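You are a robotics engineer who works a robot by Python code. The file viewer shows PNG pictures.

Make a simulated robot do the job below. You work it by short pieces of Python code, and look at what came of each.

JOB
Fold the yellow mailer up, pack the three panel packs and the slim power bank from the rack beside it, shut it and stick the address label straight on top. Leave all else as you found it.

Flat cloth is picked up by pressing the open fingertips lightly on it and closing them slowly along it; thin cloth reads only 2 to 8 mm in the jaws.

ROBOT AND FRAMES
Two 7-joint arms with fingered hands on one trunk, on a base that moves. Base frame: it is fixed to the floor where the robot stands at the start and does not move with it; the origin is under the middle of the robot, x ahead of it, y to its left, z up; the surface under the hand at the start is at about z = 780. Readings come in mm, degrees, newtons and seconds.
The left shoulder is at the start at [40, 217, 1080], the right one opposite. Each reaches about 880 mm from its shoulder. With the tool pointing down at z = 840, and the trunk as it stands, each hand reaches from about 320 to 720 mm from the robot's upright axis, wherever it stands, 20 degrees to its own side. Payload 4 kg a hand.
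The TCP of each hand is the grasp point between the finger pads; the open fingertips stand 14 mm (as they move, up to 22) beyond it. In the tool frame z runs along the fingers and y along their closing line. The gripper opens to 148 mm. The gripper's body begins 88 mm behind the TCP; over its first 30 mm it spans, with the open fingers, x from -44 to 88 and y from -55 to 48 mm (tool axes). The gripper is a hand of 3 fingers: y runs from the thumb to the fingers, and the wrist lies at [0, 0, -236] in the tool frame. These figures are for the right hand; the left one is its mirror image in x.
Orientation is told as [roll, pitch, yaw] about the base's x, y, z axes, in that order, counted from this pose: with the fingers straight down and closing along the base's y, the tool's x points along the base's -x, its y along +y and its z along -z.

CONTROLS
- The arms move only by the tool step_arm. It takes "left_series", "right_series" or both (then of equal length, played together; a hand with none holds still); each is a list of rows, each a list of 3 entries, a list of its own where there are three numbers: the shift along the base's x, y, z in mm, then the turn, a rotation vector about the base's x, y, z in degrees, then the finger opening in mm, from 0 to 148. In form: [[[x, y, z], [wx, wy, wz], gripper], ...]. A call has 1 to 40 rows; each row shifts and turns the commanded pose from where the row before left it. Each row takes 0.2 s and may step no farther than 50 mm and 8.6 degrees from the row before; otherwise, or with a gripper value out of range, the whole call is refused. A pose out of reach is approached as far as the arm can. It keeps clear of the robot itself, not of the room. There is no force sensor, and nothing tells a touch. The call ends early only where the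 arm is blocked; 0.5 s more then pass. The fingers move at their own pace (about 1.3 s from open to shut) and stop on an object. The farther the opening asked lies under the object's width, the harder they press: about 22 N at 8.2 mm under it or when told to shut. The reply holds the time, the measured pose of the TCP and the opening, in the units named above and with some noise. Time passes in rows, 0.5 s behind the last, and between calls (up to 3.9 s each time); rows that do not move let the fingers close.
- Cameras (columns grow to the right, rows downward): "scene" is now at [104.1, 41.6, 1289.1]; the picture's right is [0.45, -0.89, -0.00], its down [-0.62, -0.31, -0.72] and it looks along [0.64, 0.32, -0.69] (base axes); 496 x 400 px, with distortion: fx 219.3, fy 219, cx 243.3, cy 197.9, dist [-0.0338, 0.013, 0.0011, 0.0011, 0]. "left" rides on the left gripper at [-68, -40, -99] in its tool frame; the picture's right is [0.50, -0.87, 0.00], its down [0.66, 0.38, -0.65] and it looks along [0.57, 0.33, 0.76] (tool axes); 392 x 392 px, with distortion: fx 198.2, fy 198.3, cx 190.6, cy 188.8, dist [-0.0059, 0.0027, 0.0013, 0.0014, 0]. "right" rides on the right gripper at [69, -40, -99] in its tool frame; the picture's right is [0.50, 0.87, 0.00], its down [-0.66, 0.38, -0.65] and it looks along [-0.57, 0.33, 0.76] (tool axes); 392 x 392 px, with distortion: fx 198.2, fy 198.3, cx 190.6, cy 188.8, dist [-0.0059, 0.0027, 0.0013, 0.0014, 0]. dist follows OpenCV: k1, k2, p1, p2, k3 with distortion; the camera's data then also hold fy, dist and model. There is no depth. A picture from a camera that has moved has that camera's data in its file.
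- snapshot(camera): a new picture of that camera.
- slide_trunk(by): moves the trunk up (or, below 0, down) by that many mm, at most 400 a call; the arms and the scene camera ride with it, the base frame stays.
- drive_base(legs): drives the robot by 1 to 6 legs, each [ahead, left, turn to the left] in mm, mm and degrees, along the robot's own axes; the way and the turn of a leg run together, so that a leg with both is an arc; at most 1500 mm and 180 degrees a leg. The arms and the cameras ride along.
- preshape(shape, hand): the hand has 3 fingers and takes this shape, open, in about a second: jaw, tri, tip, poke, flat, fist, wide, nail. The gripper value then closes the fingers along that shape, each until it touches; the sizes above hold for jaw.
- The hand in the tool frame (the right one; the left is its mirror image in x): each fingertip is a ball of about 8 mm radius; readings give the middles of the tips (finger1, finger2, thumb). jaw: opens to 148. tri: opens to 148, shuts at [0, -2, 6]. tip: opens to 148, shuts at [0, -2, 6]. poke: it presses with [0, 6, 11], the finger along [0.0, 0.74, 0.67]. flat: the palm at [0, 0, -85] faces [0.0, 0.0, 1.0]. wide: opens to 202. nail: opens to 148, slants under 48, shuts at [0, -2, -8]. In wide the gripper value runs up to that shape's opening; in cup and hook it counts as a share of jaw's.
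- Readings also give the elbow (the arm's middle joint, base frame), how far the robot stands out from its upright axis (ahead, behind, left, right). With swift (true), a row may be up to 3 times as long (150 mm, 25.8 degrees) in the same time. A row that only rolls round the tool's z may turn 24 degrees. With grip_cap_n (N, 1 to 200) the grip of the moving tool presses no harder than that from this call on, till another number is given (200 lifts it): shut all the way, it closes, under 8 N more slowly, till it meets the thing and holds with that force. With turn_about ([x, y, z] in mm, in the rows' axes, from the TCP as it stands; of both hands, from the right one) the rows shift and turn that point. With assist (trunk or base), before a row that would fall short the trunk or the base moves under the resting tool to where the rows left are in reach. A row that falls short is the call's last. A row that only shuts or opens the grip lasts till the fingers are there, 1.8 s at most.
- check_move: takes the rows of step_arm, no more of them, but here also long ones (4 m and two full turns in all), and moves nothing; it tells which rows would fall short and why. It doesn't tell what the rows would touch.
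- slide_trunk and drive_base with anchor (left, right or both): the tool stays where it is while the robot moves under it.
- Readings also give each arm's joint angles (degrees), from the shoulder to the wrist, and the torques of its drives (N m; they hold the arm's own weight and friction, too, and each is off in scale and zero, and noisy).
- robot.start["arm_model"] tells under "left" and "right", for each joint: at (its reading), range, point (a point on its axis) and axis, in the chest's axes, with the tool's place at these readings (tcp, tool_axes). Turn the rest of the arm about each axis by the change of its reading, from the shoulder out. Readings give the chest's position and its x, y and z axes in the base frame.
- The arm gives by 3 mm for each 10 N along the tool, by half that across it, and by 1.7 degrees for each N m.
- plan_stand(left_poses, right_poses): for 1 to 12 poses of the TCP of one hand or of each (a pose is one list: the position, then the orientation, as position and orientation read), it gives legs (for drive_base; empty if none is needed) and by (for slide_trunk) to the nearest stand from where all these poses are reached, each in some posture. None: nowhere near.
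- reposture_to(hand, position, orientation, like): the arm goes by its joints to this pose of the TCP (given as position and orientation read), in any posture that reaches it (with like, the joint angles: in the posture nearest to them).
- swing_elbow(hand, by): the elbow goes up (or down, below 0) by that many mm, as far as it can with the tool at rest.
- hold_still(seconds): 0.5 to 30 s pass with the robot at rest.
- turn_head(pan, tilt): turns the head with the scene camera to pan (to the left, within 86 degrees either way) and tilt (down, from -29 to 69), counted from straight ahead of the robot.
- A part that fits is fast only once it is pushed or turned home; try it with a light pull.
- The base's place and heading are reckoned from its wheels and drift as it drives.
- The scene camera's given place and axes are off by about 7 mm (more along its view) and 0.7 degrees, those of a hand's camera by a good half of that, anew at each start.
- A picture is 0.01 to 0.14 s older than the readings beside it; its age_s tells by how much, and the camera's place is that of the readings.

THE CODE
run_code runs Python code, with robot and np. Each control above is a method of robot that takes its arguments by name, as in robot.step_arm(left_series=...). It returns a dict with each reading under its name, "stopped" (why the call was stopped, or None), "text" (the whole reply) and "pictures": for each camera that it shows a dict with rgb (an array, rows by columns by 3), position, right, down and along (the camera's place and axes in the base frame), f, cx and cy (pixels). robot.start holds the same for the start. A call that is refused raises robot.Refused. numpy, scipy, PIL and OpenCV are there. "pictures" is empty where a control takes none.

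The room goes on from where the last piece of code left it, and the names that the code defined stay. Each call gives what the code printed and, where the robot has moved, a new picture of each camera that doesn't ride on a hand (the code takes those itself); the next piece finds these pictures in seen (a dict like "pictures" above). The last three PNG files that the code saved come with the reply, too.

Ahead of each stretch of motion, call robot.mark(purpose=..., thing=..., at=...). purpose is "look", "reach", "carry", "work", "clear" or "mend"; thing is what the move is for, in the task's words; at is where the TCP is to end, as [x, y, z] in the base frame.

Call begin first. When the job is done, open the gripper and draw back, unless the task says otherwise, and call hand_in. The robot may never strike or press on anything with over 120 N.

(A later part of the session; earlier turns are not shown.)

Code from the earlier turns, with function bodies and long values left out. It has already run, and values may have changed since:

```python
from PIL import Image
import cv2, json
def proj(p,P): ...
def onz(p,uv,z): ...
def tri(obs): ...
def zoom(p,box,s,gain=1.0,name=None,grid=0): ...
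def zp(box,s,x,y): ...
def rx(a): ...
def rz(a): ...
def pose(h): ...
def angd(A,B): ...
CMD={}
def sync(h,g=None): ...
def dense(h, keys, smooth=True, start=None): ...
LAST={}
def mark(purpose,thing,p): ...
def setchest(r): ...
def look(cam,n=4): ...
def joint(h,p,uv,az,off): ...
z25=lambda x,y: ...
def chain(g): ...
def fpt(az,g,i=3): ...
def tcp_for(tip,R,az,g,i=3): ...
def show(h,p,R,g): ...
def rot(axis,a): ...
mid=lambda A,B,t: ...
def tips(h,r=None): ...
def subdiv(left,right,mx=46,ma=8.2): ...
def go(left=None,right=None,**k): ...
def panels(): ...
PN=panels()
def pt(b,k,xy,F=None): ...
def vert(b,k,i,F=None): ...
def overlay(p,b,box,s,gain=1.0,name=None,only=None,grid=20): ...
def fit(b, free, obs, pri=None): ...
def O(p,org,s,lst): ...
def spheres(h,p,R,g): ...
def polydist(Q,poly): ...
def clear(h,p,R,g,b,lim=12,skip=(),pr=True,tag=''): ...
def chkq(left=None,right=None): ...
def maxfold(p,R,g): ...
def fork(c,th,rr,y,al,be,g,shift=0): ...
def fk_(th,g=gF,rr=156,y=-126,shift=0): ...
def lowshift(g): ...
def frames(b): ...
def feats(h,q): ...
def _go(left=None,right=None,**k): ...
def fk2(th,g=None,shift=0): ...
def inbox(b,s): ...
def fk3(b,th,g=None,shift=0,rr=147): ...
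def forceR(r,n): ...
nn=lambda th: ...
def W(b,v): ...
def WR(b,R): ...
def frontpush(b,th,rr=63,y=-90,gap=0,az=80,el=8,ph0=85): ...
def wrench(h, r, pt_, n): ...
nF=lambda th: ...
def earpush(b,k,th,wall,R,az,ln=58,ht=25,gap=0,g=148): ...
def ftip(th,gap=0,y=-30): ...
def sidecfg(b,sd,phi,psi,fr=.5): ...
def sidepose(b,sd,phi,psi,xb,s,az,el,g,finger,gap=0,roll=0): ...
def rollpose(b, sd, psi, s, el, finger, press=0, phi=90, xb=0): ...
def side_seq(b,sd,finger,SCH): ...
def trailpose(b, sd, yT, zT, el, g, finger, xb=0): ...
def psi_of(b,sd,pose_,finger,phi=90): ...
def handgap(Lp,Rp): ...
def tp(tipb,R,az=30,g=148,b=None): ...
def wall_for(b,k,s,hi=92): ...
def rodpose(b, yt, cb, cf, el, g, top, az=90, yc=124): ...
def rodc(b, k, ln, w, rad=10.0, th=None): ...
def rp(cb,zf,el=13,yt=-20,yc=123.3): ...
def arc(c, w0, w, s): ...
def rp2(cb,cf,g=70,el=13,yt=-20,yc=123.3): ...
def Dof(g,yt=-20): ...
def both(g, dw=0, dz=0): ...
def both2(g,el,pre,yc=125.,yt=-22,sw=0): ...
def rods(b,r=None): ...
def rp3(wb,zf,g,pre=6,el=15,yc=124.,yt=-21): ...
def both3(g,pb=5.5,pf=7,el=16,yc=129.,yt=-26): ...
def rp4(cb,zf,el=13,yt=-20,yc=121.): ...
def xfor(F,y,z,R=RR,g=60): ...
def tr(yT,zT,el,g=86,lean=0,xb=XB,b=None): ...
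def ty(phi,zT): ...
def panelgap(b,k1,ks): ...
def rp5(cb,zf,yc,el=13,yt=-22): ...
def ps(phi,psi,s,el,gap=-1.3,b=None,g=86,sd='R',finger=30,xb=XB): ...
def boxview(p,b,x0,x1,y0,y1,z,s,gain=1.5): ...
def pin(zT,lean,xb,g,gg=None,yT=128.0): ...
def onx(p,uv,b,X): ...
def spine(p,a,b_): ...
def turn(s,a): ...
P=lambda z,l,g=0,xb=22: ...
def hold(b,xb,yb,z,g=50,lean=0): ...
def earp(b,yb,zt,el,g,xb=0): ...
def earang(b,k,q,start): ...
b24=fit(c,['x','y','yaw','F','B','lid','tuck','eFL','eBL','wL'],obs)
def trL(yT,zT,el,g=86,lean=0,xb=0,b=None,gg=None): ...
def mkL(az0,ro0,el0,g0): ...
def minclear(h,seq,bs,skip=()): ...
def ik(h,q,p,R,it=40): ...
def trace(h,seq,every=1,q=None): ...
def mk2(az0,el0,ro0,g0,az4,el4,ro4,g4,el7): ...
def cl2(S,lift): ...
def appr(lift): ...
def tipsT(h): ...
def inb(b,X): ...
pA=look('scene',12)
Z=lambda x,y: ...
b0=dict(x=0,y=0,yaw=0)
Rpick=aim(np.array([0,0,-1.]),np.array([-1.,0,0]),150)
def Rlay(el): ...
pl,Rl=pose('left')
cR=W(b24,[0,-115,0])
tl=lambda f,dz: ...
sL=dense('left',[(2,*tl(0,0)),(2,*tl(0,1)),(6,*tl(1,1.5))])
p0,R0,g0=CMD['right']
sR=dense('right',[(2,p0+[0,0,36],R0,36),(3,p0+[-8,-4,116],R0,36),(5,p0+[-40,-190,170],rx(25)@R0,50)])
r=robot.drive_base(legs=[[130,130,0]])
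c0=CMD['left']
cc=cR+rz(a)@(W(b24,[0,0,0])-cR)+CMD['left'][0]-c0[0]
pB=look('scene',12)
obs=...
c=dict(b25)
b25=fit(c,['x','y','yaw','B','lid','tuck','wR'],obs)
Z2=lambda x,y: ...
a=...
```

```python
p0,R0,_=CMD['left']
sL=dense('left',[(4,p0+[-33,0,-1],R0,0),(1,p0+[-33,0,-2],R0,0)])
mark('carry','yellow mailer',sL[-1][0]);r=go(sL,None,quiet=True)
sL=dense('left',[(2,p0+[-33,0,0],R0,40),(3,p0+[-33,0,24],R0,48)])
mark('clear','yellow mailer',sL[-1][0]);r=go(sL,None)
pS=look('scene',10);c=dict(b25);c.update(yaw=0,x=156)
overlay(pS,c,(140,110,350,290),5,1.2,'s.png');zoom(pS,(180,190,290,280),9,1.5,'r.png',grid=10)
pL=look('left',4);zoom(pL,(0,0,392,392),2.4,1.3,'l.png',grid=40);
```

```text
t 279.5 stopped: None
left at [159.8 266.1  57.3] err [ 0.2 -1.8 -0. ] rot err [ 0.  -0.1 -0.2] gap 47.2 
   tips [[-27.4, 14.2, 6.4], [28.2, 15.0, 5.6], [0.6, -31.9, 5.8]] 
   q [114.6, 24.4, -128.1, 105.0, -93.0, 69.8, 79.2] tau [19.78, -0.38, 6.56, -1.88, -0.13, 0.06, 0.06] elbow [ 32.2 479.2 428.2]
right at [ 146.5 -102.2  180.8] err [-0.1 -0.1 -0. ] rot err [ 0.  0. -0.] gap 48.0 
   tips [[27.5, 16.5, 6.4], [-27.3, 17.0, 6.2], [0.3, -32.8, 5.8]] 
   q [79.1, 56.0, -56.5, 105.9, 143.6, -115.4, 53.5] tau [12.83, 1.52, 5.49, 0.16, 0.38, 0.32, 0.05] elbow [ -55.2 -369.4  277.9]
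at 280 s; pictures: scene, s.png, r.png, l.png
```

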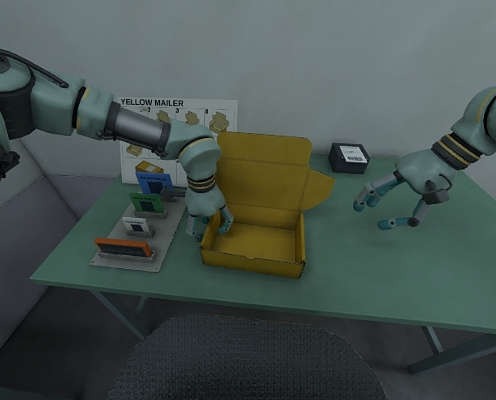

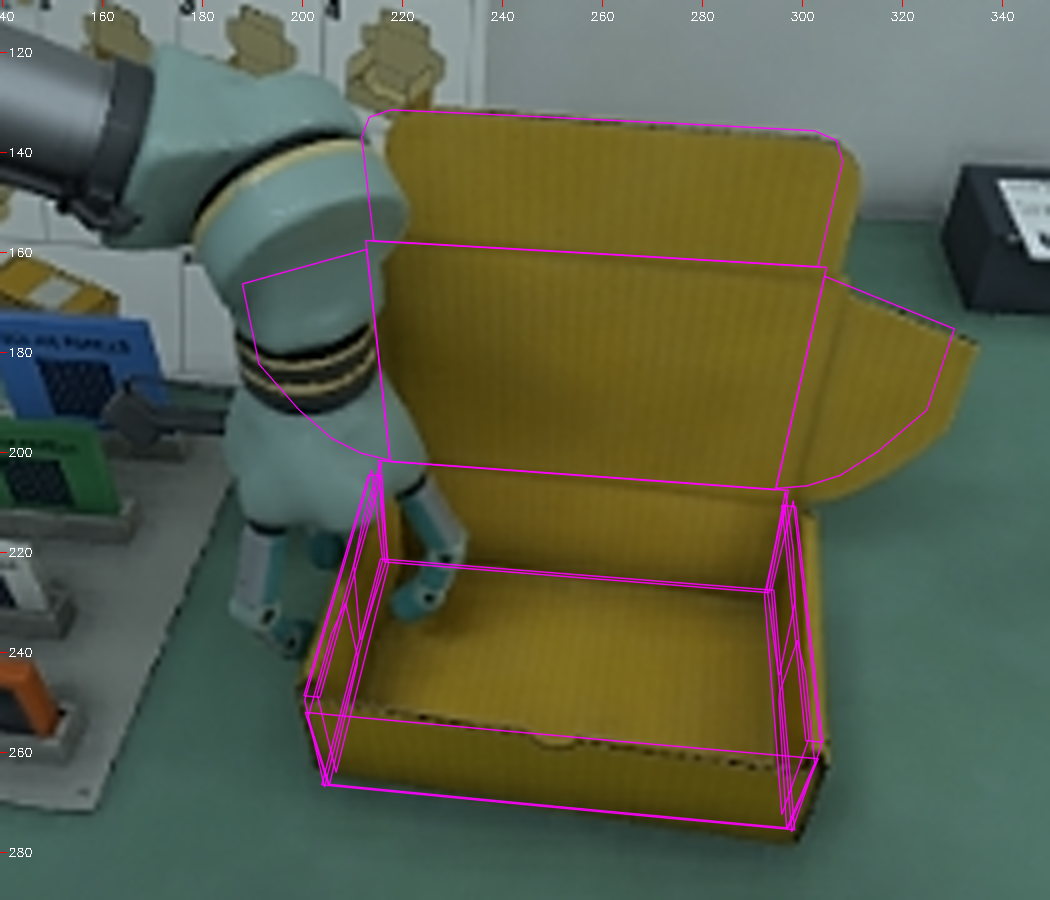

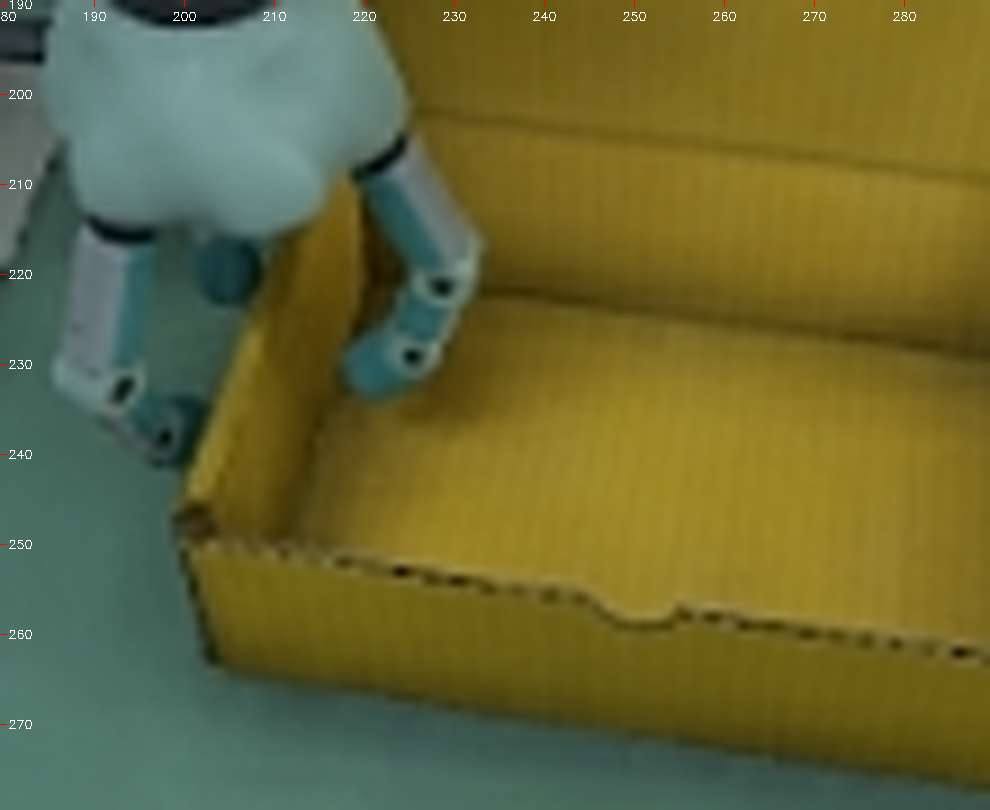

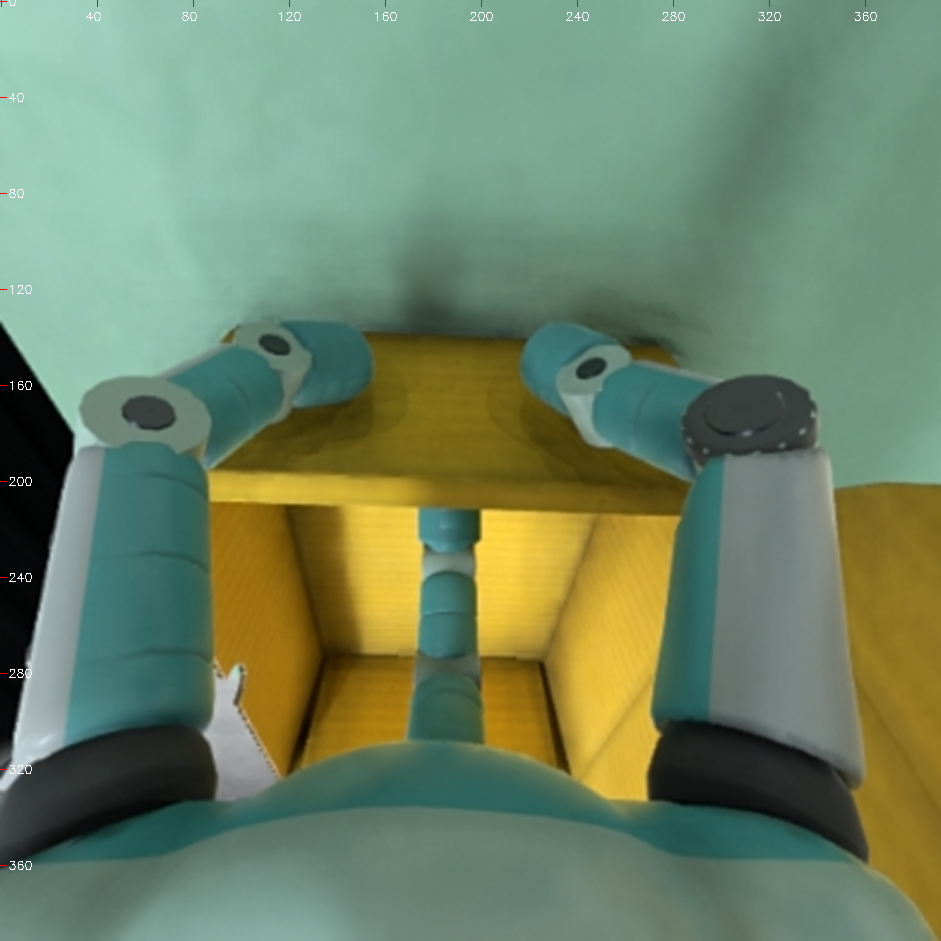

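```python
obs=O(pS,(140,110),5,[('base',(-79.2,-120.8,-2.5),(799,843)),('base',(-79.2,120.8,-2.5),(316,771)),('oR',(-78.5,-194.5,-2.5),(830,762)),('oL',(-78.5,194.5,-2.5),(298,686)),('lid',(299.7,-108.5,0),(845,273)),('wR',5,(979,342)),('tuck',(369.7,90,0),(408,104)),('tuck',(369.7,-90,0),(830,133)),('lid',(151.7,-108.5,0),(797,498)),('F',(-151.7,-115.5,0),(818,772)),('F',(-151.7,115.5,0),(312,702))])
c=dict(b25);c.update(yaw=-3,x=160)
b26=fit(c,['x','y','yaw','B','F','lid','tuck','wR'],obs)
overlay(pS,b26,(180,190,320,290),7.5,1.4,'s.png',only=['iL','iR','base','F','B']);
overlay(pL,b26,(0,0,392,392),2.4,1.2,'l.png',only=['iL','oL','sL','iR','base','B','F'],grid=40);
```

```text
{'x': 158.0, 'y': 144.0, 'yaw': -3.1, 'B': 83.6, 'F': 82.6, 'lid': 6.7, 'tuck': 3.5, 'wR': 2.1} rms 0.60
at 280 s; pictures: s.png, l.png
```

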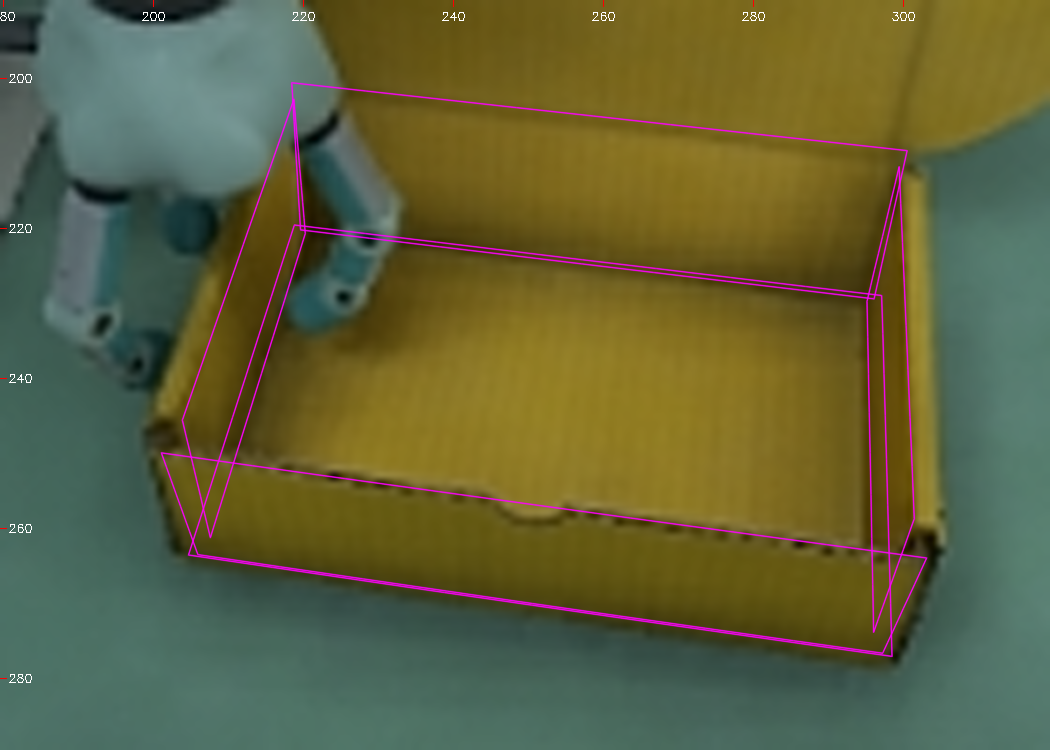

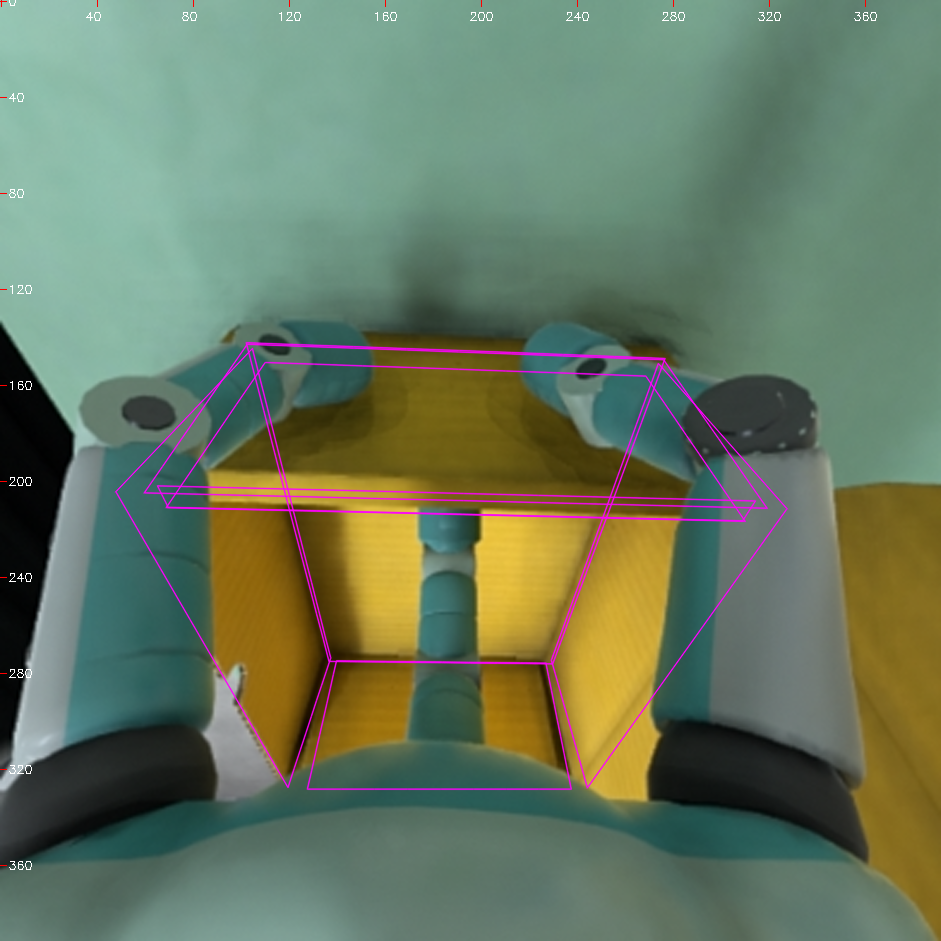

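```python
print('card top',np.round(onx(pA,[zp((100,80),9,978,62)],b0,395)),np.round(tri([(pA,zp((100,80),9,978,62)),(pS,(237.5,99.5))])[0]))
p0,R0,_=CMD['left']
sL=dense('left',[(3,p0+[-2,6,62],R0,50),(3,np.array([175,375,160.]),mid(R0,Rpick,.4),52),(3,np.array([262,462,168.]),mid(R0,Rpick,.85),52),(3,np.array([316,473,146.]),Rpick,52)])
print(minclear('left',sL,[b26]*len(sL)));print(chkq(sL+[(np.array([317,473,100.]),Rpick,52)],None))
mark('reach','blue panel pack',sL[-1][0])
r=go(sL,None,grip_cap_n=14)
pL=look('left',6);zoom(pL,(0,0,392,392),2.6,1.2,'l.png',grid=40);pS=look('scene',8);zoom(pS,(82,120,240,280),6,1.3,'s.png',grid=10);
```

```text
card top [395. 197. 301.] [537. 233. 263.]
(9.0, 'sL f30_tip')
every row is in reach
t 282.8 stopped: None
left at [317.9 472.1 146.2] err [ 1.9 -0.9  0.2] rot err [-0.2  0.2 -0.1] gap 51.5 
   tips [[-30.3, 17.5, 6.4], [28.8, 16.6, 5.6], [-0.4, -32.9, 6.2]] 
   q [109.8, 28.1, -126.6, 47.1, -89.5, 100.2, 40.4] tau [22.21, -2.71, 5.08, -2.5, -0.23, -0.13, 0.16] elbow [ 38.6 503.8 401.8]
right at [ 145.5 -102.5  181.5] err [-1.1 -0.4  0.6] rot err [-0.2  0.1 -0. ] gap 48.0 
   tips [[27.5, 16.5, 6.4], [-27.3, 17.0, 6.2], [0.3, -32.8, 5.8]] 
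   q [79.1, 56.0, -56.5, 106.0, 143.5, -115.3, 53.5] tau [13.38, 2.25, 5.31, -0.14, 0.3, 0.3, -0.05] elbow [ -56.5 -373.4  278.7]
at 283 s; pictures: scene, l.png, s.png
```

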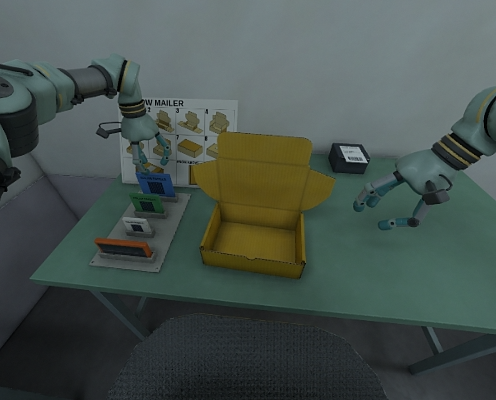

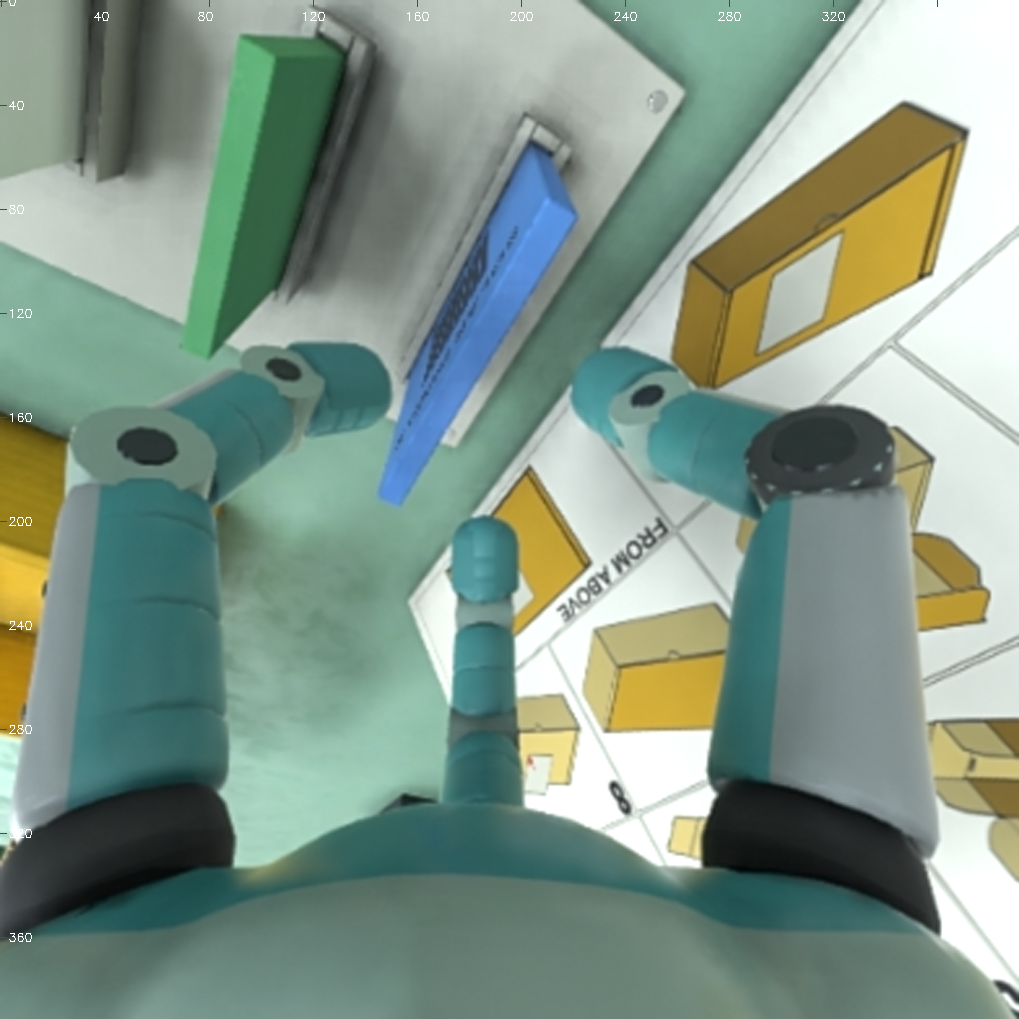

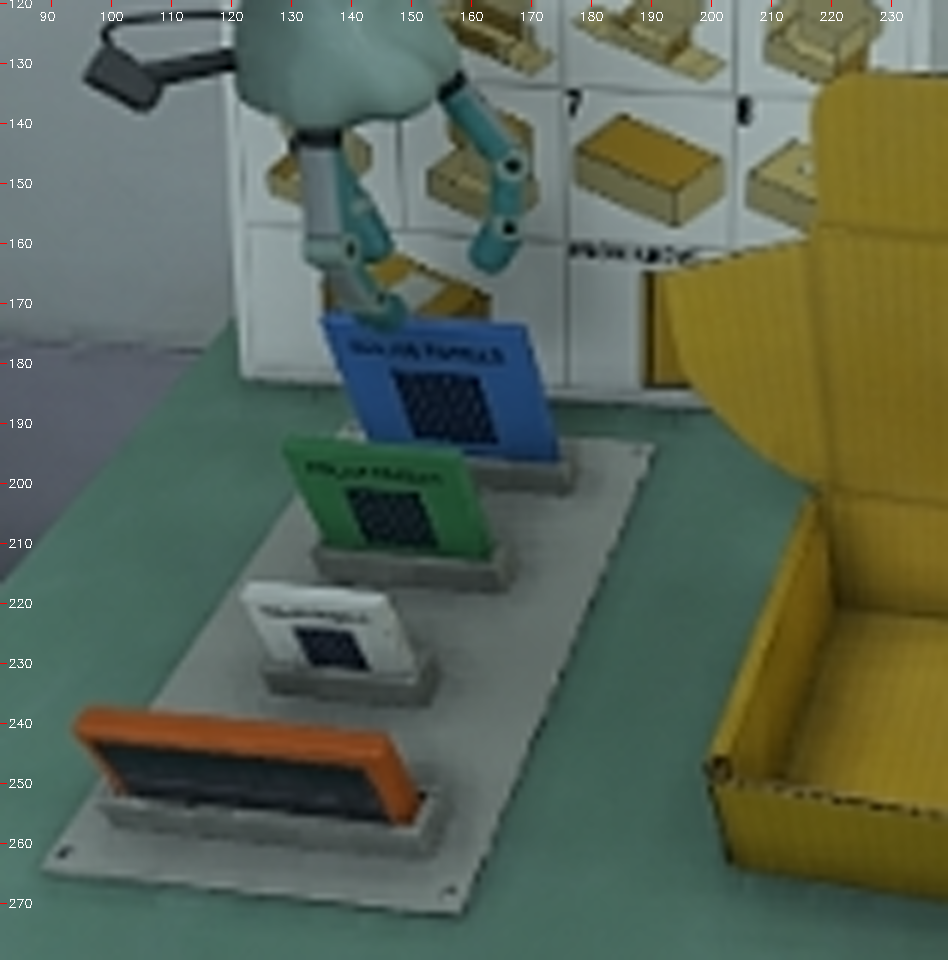

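```python
pCard=pL
ZL=lambda x,y,s=2.6:zp((0,0),s,x,y)
for nm,a,b_ in [('blueTL',(554,199),(429,108)),('blueTR',(377,497),(697,124)),('greenTL',(240,35),(375,273)),('greenTR',(181,349),(613,284))]:
    X,e=tri([(pL,ZL(*a)),(pB,Z2(*b_))]);print(nm,np.round(X,1),np.round(e,1))
for z in (104,108,112): print(z,np.round(onz(pL,[ZL(554,199),ZL(578,215),ZL(377,497),ZL(402,506)],z),1).tolist())
for z in (88,92): print(z,np.round(onz(pL,[ZL(240,35),ZL(273,54),ZL(181,349),ZL(208,359)],z),1).tolist())
print('slot top',np.round(onz(pL,[ZL(533,140),ZL(556,156),ZL(316,38),ZL(346,53)],22),1).tolist())
print('plate',np.round(onz(pL,[ZL(686,92),ZL(456,447)],2),1).tolist(),'card',np.round(onz(pL,[ZL(410,600),ZL(860,5)],0),1).tolist())
```

```text
blueTL [307.4 525.7 109.2] [1.4 1.4]
blueTR [305.4 416.6 110.6] [1.3 1.3]
greenTL [230.6 515.2  92.7] [2.1 2.1]
greenTR [231.4 426.7  92.9] [3.4 3.4]
104 [[307.4, 526.1, 104.0], [314.6, 526.2, 104.0], [305.6, 411.8, 104.0], [315.4, 412.2, 104.0]]
108 [[306.6, 526.6, 108.0], [313.7, 526.6, 108.0], [304.9, 415.4, 108.0], [314.5, 415.9, 108.0]]
112 [[305.9, 527.1, 112.0], [312.8, 527.1, 112.0], [304.2, 419.1, 112.0], [313.5, 419.5, 112.0]]
88 [[227.6, 516.1, 88.0], [235.2, 516.5, 88.0], [227.7, 426.2, 88.0], [236.2, 426.9, 88.0]]
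92 [[229.0, 516.7, 92.0], [236.3, 517.2, 92.0], [229.1, 429.1, 92.0], [237.3, 429.8, 92.0]]
slot top [[304.9, 528.5, 22.0], [315.0, 528.5, 22.0], [227.5, 516.6, 22.0], [237.4, 517.8, 22.0]]
plate [[348.9, 568.7, 2.0], [348.7, 378.3, 2.0]] card [[384.3, 229.7, 0.0], [385.1, 617.3, -0.0]]
at 283 s; pictures: none, as the robot has not moved
```

```python
def lp(b,yM,zM,el,g,xb,gcmd=None):
    p,R,_=trailpose(b,'L',yM,zM,el,g,150,xb);return p,R,(g if gcmd is None else gcmd)
def laykeys(b,E,xb,zf,L,th0=38,els=(45,52,58),ret=(63,68,72)):
    M=lambda th:(E+L*np.cos(np.radians(th))+8*np.sin(np.radians(th)),zf+L*np.sin(np.radians(th))-8*np.cos(np.radians(th)))
    y,z=M(th0);thE=np.degrees(np.arcsin(19/L))
    down=[(y-4,z+78,th0+4),(y-1,z+30,th0),(y,z+1,th0)]
    arc=[M(th0+(thE-th0)*f)+(e,) for f,e in zip((.36,.7,1),els)]
    ye=arc[-1][0];out=[(ye+d,zf+10.5,e) for d,e in zip((10,20,28),ret)]
    return down,arc,out
def plate(q,W_,H,t,top=-8,off=4):
    p,R,g=q;n=np.array([np.cos(np.radians(150)),np.sin(np.radians(150)),0]);u=np.cross([0,0,1.],n)
    return np.array([p+R@(n*(off+s*t/2)+u*a*W_/2+[0,0,top+h*H]) for s in (-1,1) for a in np.linspace(-1,1,7) for h in np.linspace(0,1,7)])
RACK={'blue':(305,315,416,527,110),'green':(228,238,427,517,93),'white':(155,166,436,507,72),'bank':(78,93,401,538,72),'rack':(52,349,376,568,22),'card':(384,420,229,660,310)}
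def boxd(P_,bx):
    lo=np.array([bx[0],bx[2],0]);hi=np.array([bx[1],bx[3],bx[4]]);return np.linalg.norm(np.maximum(np.maximum(lo-P_,P_-hi),0),axis=1)
def chkcarry(seq,b,dims,skip=()):
    F=frames(b);best={}
    for i,q in enumerate(seq):
        P_=plate(q,*dims) if dims else None;C,rad,nm=spheres('left',q[0],q[1],max(q[2],17))
        for k,bx in RACK.items():
            if k in skip: continue
            if dims: d=boxd(P_,bx).min();best['item-'+k]=min(best.get('item-'+k,(999,0)),(round(d),i))
            d=(boxd(C,bx)-rad).min();best['hand-'+k]=min(best.get('hand-'+k,(999,0)),(round(d),i))
        for k in ('F','B','lid','tuck','wL','sL','iL','iR','oL'):
            Rk,t=F[k]
            if dims: d=polydist((P_-t)@Rk,PN[k][3]).min();best['item-'+k]=min(best.get('item-'+k,(999,0)),(round(d),i))
            d=(polydist((C-t)@Rk,PN[k][3])-rad);j=d.argmin();best['hand-'+k]=min(best.get('hand-'+k,(999,0,'')),(round(d[j]),i,nm[j]))
    return {k:v for k,v in best.items() if v[0]<20}
G=np.array([313.8,471.7,102.])
down,arc,out=laykeys(b26,-74,0,2.5,93)
D=[lp(b26,*k,17,0,0) for k in down];A=[lp(b26,*k,36,0) for k in arc+out]
Rl=D[0][1]
car=dense('left',[(3,G+[0,0,32],Rpick,0),(3,G+[-22,-4,106],mid(Rpick,Rl,.08),0),(4,np.array([185,400,222.]),mid(Rpick,Rl,.45),0),(4,np.array([162,255,200.]),mid(Rpick,Rl,.85),0),(3,*D[0]),(2,*D[1]),(3,*D[2])],start=(G,Rpick,0))
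print(chkcarry(car[2:],b26,(109,107,8.5),skip=('blue',)));print(chkcarry(A,b26,None));print(np.round(down),np.round(arc),np.round(out))
print(chkq([(G,Rpick,52)]+car+A,None));print(np.round(trace('left',[(G,Rpick,52)]+car+A)[::4]))
```

```text
{'item-green': (19, 4), 'item-rack': (13, 0), 'hand-sL': (8, 19, 'body'), 'hand-iL': (8, 19, 'body'), 'hand-oL': (10, 19, 'body')}
{'hand-sL': (8, 1, 'body'), 'hand-iL': (8, 1, 'body'), 'hand-oL': (12, 0, 'body')}
[[  0. 131.  42.]
 [  3.  83.  38.]
 [  4.  54.  38.]] [[12. 40. 45.]
 [16. 26. 52.]
 [19. 14. 58.]] [[29. 13. 63.]
 [39. 13. 68.]
 [47. 13. 72.]]
left hand would fall short: row 29 (row 29: joint 3, 7 at its end (1 is at the shoulder); short by 8.0 mm and 5.0 degrees; another posture of the arm reaches the last pose; with assist the robot looks for a place from which the rows are in reach)
[[ 106.   30. -126.   51.  -89.   94.   45.    0.]
 [ 111.   28. -127.   47.  -89.  103.   41.    0.]
 [ 117.   31. -127.   50.  -88.  114.   48.    0.]
 [ 122.   41. -124.   71.  -81.  110.   76.    0.]
 [ 121.   44. -121.   81.  -70.  101.  102.    0.]
 [ 117.   45. -117.   91.  -58.   82.  131.    0.]
 [ 113.   41. -116.   99.  -50.   59.  155.    0.]
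 [ 104.   36. -117.  103.  -46.   37.  168.    0.]
 [  96.   37. -117.  101.  -44.   33.  162.    0.]
 [ 115.   16. -145.  102.  -37.   26.  172.    0.]]
at 283 s; pictures: scene
```

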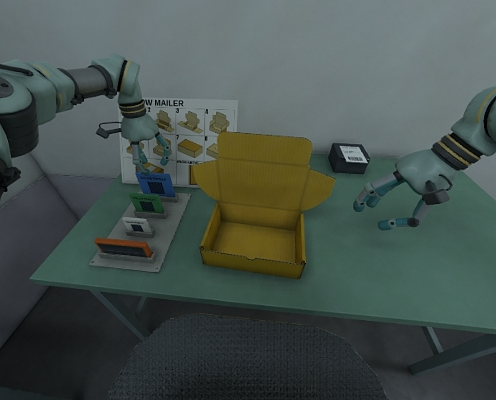

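```python
def lp(b,yM,zM,el,g,xb,gcmd=None,yaw=0):
    p,R,_=trailpose(b,'L',yM,zM,el,g,150,xb);c=W(b,[xb,yM,zM]);return c+rz(yaw)@(p-c),rz(yaw)@R,(g if gcmd is None else gcmd)
A=[lp(b26,*k,36,0,yaw=y) for k,y in zip(arc+out,(0,0,-2,-7,-13,-19))]
print(chkcarry(A,b26,None));t=chkq([(G,Rpick,52)]+car+A,None);print(t)
assert 'every' in t
sL=dense('left',[(2,G+[0,0,16],Rpick,50),(2,G,Rpick,46),(1,G,Rpick,0),(1,G,Rpick,0)]);sL[-2]=(G,Rpick,0)
mark('reach','blue panel pack',G)
r=go(sL,None,grip_cap_n=16)
mark('carry','blue panel pack',car[-1][0])
r=go(car[:3],None)
pL=look('left',4);zoom(pL,(0,0,392,392),2.2,1.2,'l.png',grid=40);pS=look('scene',6);zoom(pS,(82,120,240,280),6,1.3,'s.png',grid=10);
```

```text
{'hand-B': (17, 5, 'f30_prox'), 'hand-lid': (10, 5, 'wrist'), 'hand-tuck': (2, 5, 'wrist'), 'hand-wL': (12, 5, 'wrist'), 'hand-sL': (8, 1, 'body'), 'hand-iL': (8, 1, 'body'), 'hand-oL': (12, 0, 'body')}
every row is in reach
t 286.2 stopped: None
left at [314.5 471.8 103.2] err [0.7 0.1 1.2] rot err [-0.2  0.2 -0.2] gap 7.2 
   tips [[-12.6, 7.5, 6.0], [5.9, 0.5, 4.0], [-0.2, -9.4, 3.9]] 
   q [106.2, 30.0, -125.3, 51.1, -89.9, 94.4, 45.3] tau [23.66, -2.04, 5.29, -2.96, -0.2, -0.06, 0.05] elbow [ 37.2 512.6 379.9]
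right at [ 145.7 -102.5  181.3] err [-0.9 -0.4  0.5] rot err [-0.2  0.1  0. ] gap 48.0 
   tips [[27.5, 16.5, 6.4], [-27.3, 17.0, 6.2], [0.3, -32.8, 5.8]] 
   q [79.1, 56.0, -56.5, 106.0, 143.5, -115.4, 53.5] tau [12.78, 2.5, 5.79, 0.26, 0.32, 0.31, 0.0] elbow [ -56.5 -373.4  278.7]
t 287.4 stopped: None
left at [314.3 470.7 134.7] err [ 0.5 -1.   0.7] rot err [-0.1  0.2 -0.2] gap 7.3 
   tips [[-13.1, 8.9, 5.9], [5.3, 0.3, 4.6], [0.4, -8.0, 4.3]] 
   q [109.2, 29.3, -125.9, 49.7, -90.0, 98.3, 42.6] tau [23.69, -2.83, 5.01, -2.92, -0.14, 0.04, 0.04] elbow [ 32.8 508.9 397.3]
right at [ 145.7 -102.7  181.2] err [-0.9 -0.6  0.4] rot err [-0.2  0.1 -0. ] gap 48.0 
   tips [[27.5, 16.5, 6.4], [-27.3, 17.0, 6.2], [0.3, -32.8, 5.8]] 
   q [79.1, 56.0, -56.5, 106.0, 143.5, -115.4, 53.5] tau [12.71, 1.79, 5.47, -0.7, 0.39, 0.24, -0.01] elbow [ -56.5 -373.4  278.7]
at 287 s; pictures: scene, l.png, s.png
```

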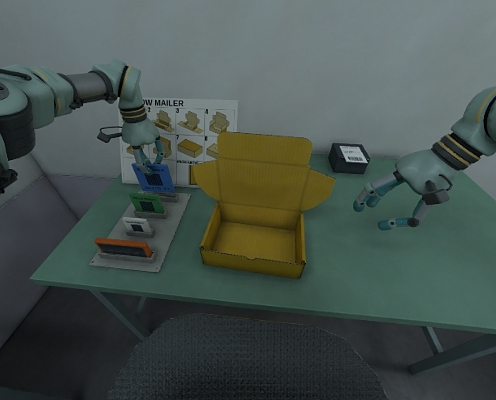

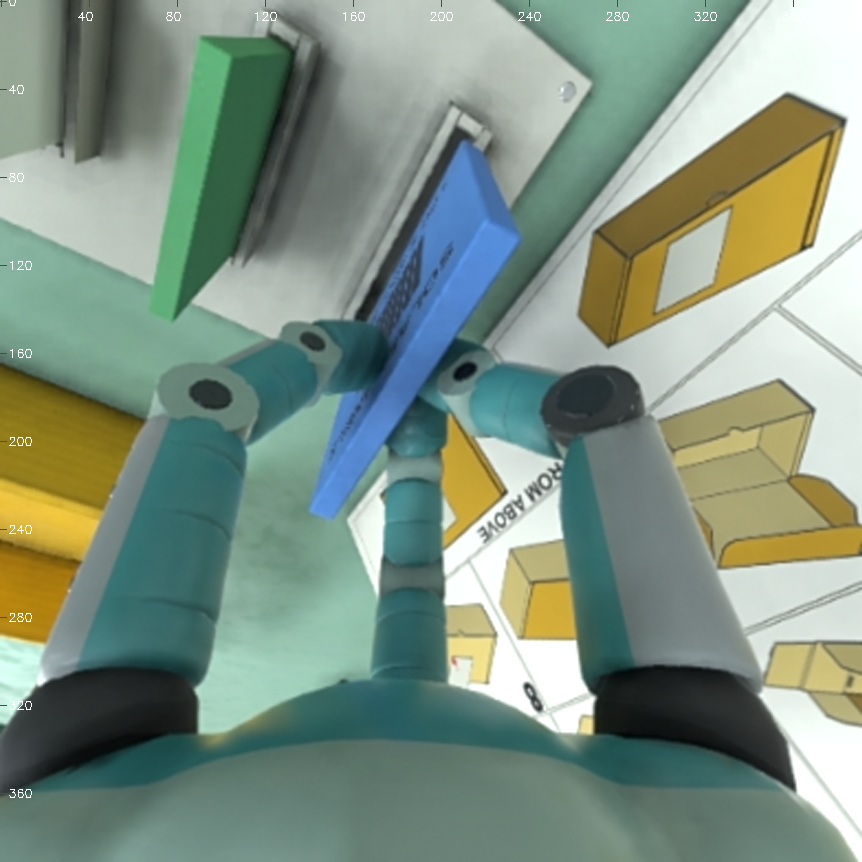

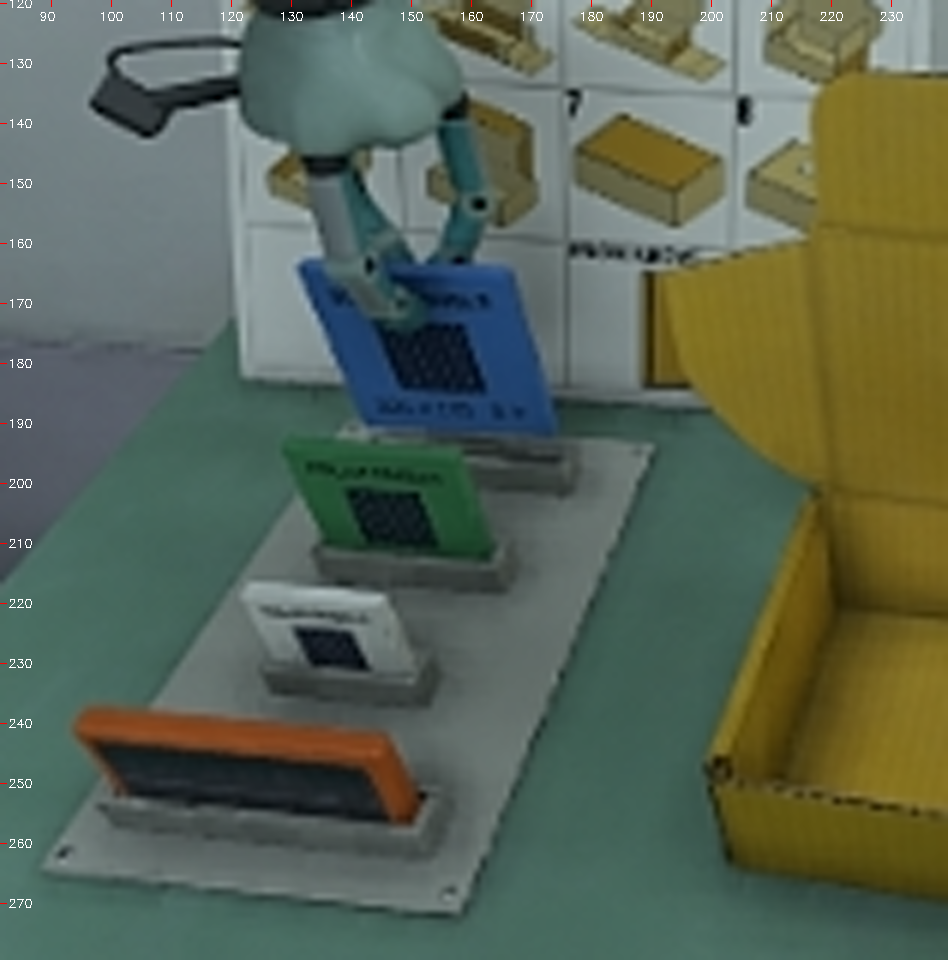

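```python
r=go(car[3:-3],None)
pL=look('left',4);pS=look('scene',6)
def drawpts(p,Ps,box,s,name,gain=1.3):
    im=zoom(p,box,s,gain,None,20).copy()
    for uv in proj(p,Ps):
        q=(uv-box[:2]+.5)*s-.5
        if np.abs(q).max()<3000: cv2.circle(im,(int(q[0]),int(q[1])),3,(255,0,255),-1)
    Image.fromarray(im).save(name)
def pcorn(q,W_,H,t,top=-8,off=5.5):
    P_=plate(q,W_,H,t,top,off).reshape(2,7,7,3);return P_[:,[0,6]][:,:,[0,6]].reshape(-1,3)
qq=(*pose('left'),0)
drawpts(pL,pcorn(qq,109,107,8.5),(0,0,392,392),2.2,'l.png');drawpts(pS,pcorn(qq,109,107,8.5),(150,130,330,290),5,'s.png')
```

```text
t 293.4 stopped: None
left at [159.  147.7  95. ] err [0.9 0.9 1.3] rot err [ 0.4 -0.1 -0.1] gap 6.9 
   tips [[-13.1, 6.9, 5.9], [5.3, 0.3, 4.6], [0.4, -8.0, 4.3]] 
   q [101.2, 36.5, -118.5, 103.3, -42.6, 33.8, 163.7] tau [19.81, -0.25, 8.36, -0.33, 0.09, -0.26, 0.12] elbow [ 26.4 547.3 353.7]
right at [ 145.6 -103.   181.3] err [-1.  -0.9  0.4] rot err [-0.2  0.1 -0. ] gap 48.0 
   tips [[27.5, 16.5, 6.4], [-27.3, 17.0, 6.2], [0.3, -32.8, 5.8]] 
   q [79.1, 56.0, -56.5, 105.9, 143.5, -115.4, 53.5] tau [13.15, 1.27, 5.77, -0.03, 0.3, 0.27, 0.06] elbow [ -56.5 -373.4  278.7]
at 293 s; pictures: scene, l.png, s.png
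```

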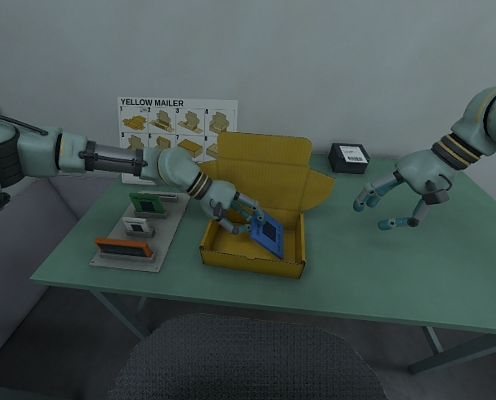

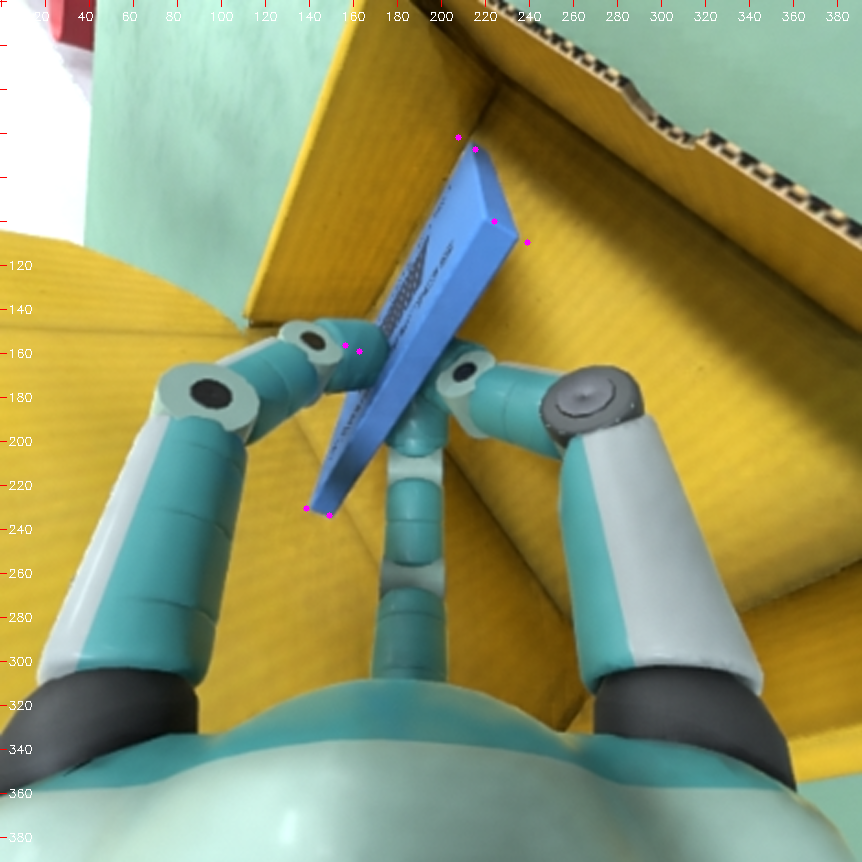

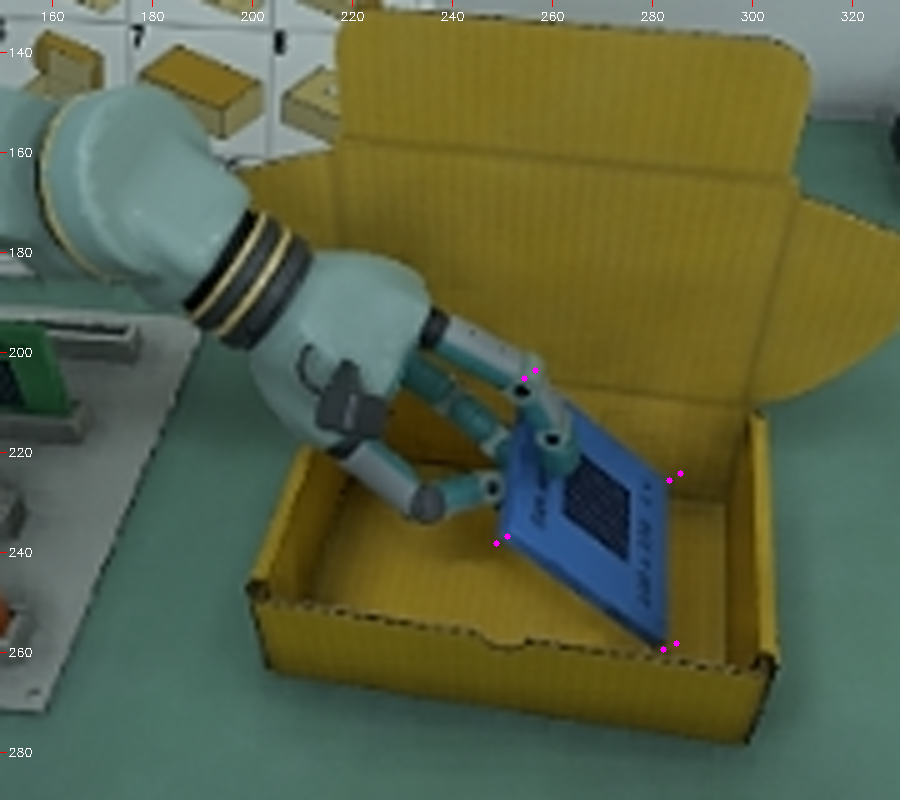

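```python
def lp(b,yM,zM,el,g,xb,gcmd=None,yaw=0,lean=0):
    p,R,_=trailpose(b,'L',yM,zM,el,g,150,xb);c=W(b,[xb,yM,zM]);M=rot(rz(b['yaw'])@np.array([0,1.,0]),-lean)@rz(yaw);return c+M@(p-c),M@R,(g if gcmd is None else gcmd)
def lowerseq(b,down,arc,out,xb,g=36):
    y,z,e=down[-1]
    A=[lp(b,y,z-2,e,g,xb),lp(b,y+1,z-3,e+1,g,xb)]
    ks=[(2,*lp(b,*k,g,xb,yaw=y_,lean=l_)) for k,y_,l_ in zip(arc+out,(0,0,-2,-7,-12,-17),(0,0,1,3,5,8))]
    return A+dense('left',ks,start=A[-1])
out[-1]=(out[-1][0],out[-1][1]+1,71)
A=lowerseq(b26,down,arc,out,0)
print(chkcarry(A,b26,None));t=chkq(car[-3:]+A,None);print(t);print(minclear('left',A,[b26]*len(A)))
assert 'every' in t
mark('carry','blue panel pack',A[7][0])
r=go(car[-3:]+A,None)
pL=look('left',4);zoom(pL,(0,0,392,392),2.2,1.2,'l.png',grid=40);pS=look('scene',6);zoom(pS,(150,130,330,290),5,1.3,'s.png',grid=20);
```

```text
{'hand-sL': (6, 6, 'body'), 'hand-iL': (6, 6, 'body'), 'hand-oL': (12, 3, 'body')}
every row is in reach
(-1.0, 'base f-90_tip')
t 297.4 stopped: None
left at [156.9 179.5  27. ] err [ 1.3 -1.4  3.6] rot err [ 0.4  0.4 -0.1] gap 35.5 
   tips [[-21.6, 13.2, 6.3], [22.6, 12.5, 6.2], [-0.4, -26.0, 6.2]] 
   q [118.9, 12.1, -146.2, 104.7, -53.9, 27.5, 172.2] tau [19.24, -0.29, 3.58, -1.44, -0.16, -0.09, 0.1] elbow [ 44.3 410.2 459.1]
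right at [ 145.  -103.5  180.1] err [-1.6 -1.4 -0.7] rot err [-0.2  0.  -0. ] gap 48.0 
   tips [[27.5, 16.5, 6.4], [-27.3, 17.0, 6.2], [0.3, -32.8, 5.8]] 
   q [79.1, 55.9, -56.5, 105.9, 143.5, -115.4, 53.5] tau [12.8, 1.62, 5.92, 0.23, 0.34, 0.36, 0.0] elbow [ -55.8 -371.3  278.1]
at 297 s; pictures: scene, l.png, s.png
```

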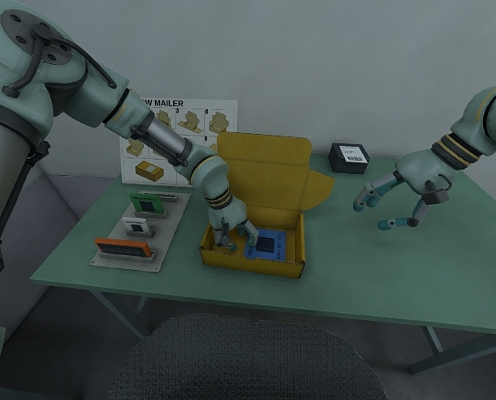

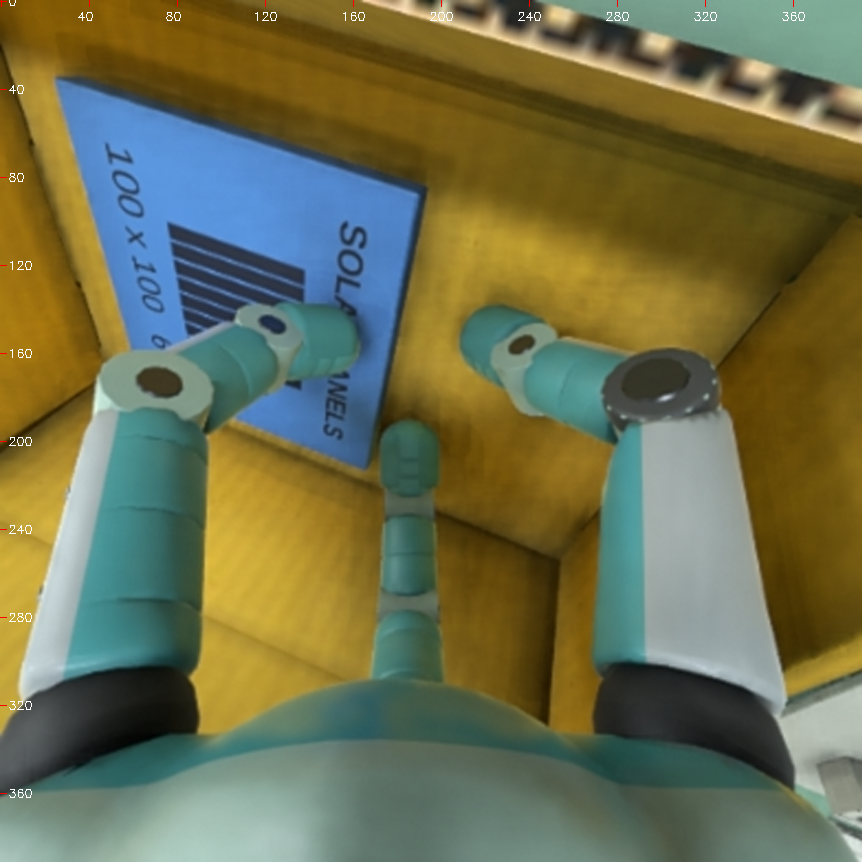

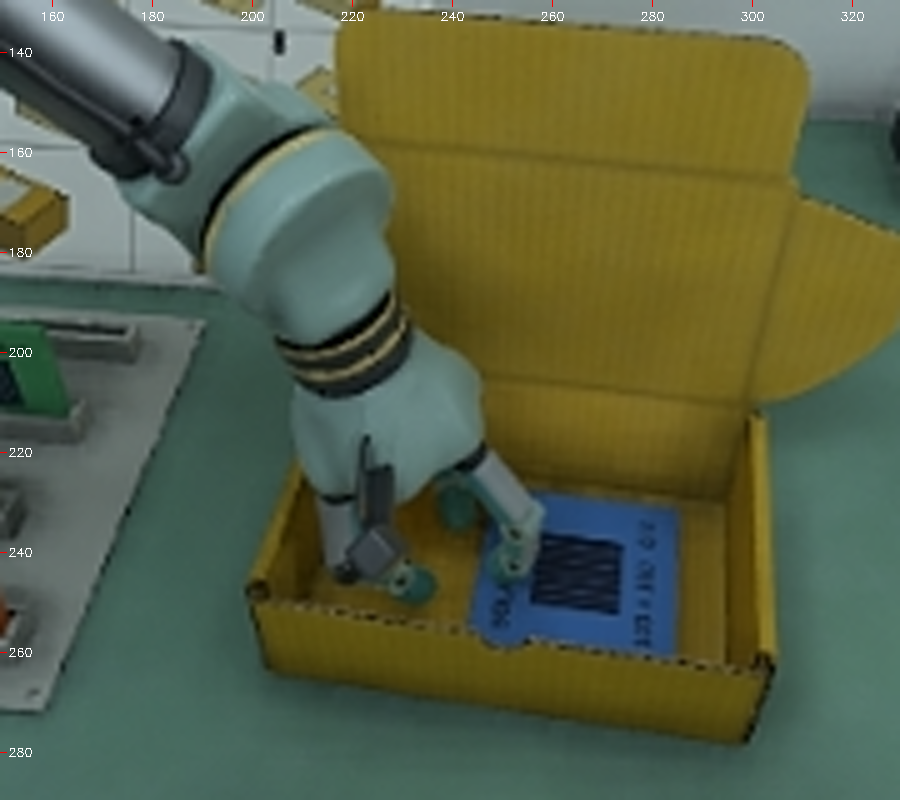

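```python
print('blue in box',[np.round(inb(b26,x)).tolist() for x in onz(pL,[ZL(55,76,2.2),ZL(421,190,2.2),ZL(364,469,2.2)],11)])
def toPick(G,R=None,hz=48):
    R=Rpick if R is None else R;p0,R0,g0=CMD['left']
    return dense('left',[(3,p0+[-4,4,78],mid(R0,R,.08),g0),(3,np.array([(p0[0]*.7+G[0]*.3)-8,290,160.]),mid(R0,R,.45),44),(3,np.array([G[0]-8,G[1]-50,max(150,G[2]+hz+10)]),mid(R0,R,.88),52),(2,G+[0,0,hz-8],R,52),(3,G,R,46)])
G=np.array([237.,472.,84.5])
sL=toPick(G);print(chkcarry(sL[:-2],b26,None),chkq(sL,None))
mark('reach','green panel pack',G)
r=go(sL[:-3],None,quiet=True);pL=look('left',4);zoom(pL,(0,0,392,392),2.6,1.2,'l.png',grid=40)
drawpts(pL,[[x,y,92] for x in (229,237) for y in (428,516.5)]+[[x,y,70] for x in (155,163) for y in (437,505)],(0,0,392,392),2.6,'l.png',1.1)
```

```text
blue in box [[-54.0, -85.0, 11.0], [-54.0, 23.0, 11.0], [55.0, 21.0, 11.0]]
{'hand-green': (11, 11), 'hand-lid': (18, 4, 'f30_prox'), 'hand-wL': (2, 6, 'f30_prox'), 'hand-sL': (10, 0, 'f-90_prox'), 'hand-iL': (10, 0, 'f-90_prox'), 'hand-oL': (17, 0, 'f-90_prox')} every row is in reach
at 301 s; pictures: scene, l.png
```

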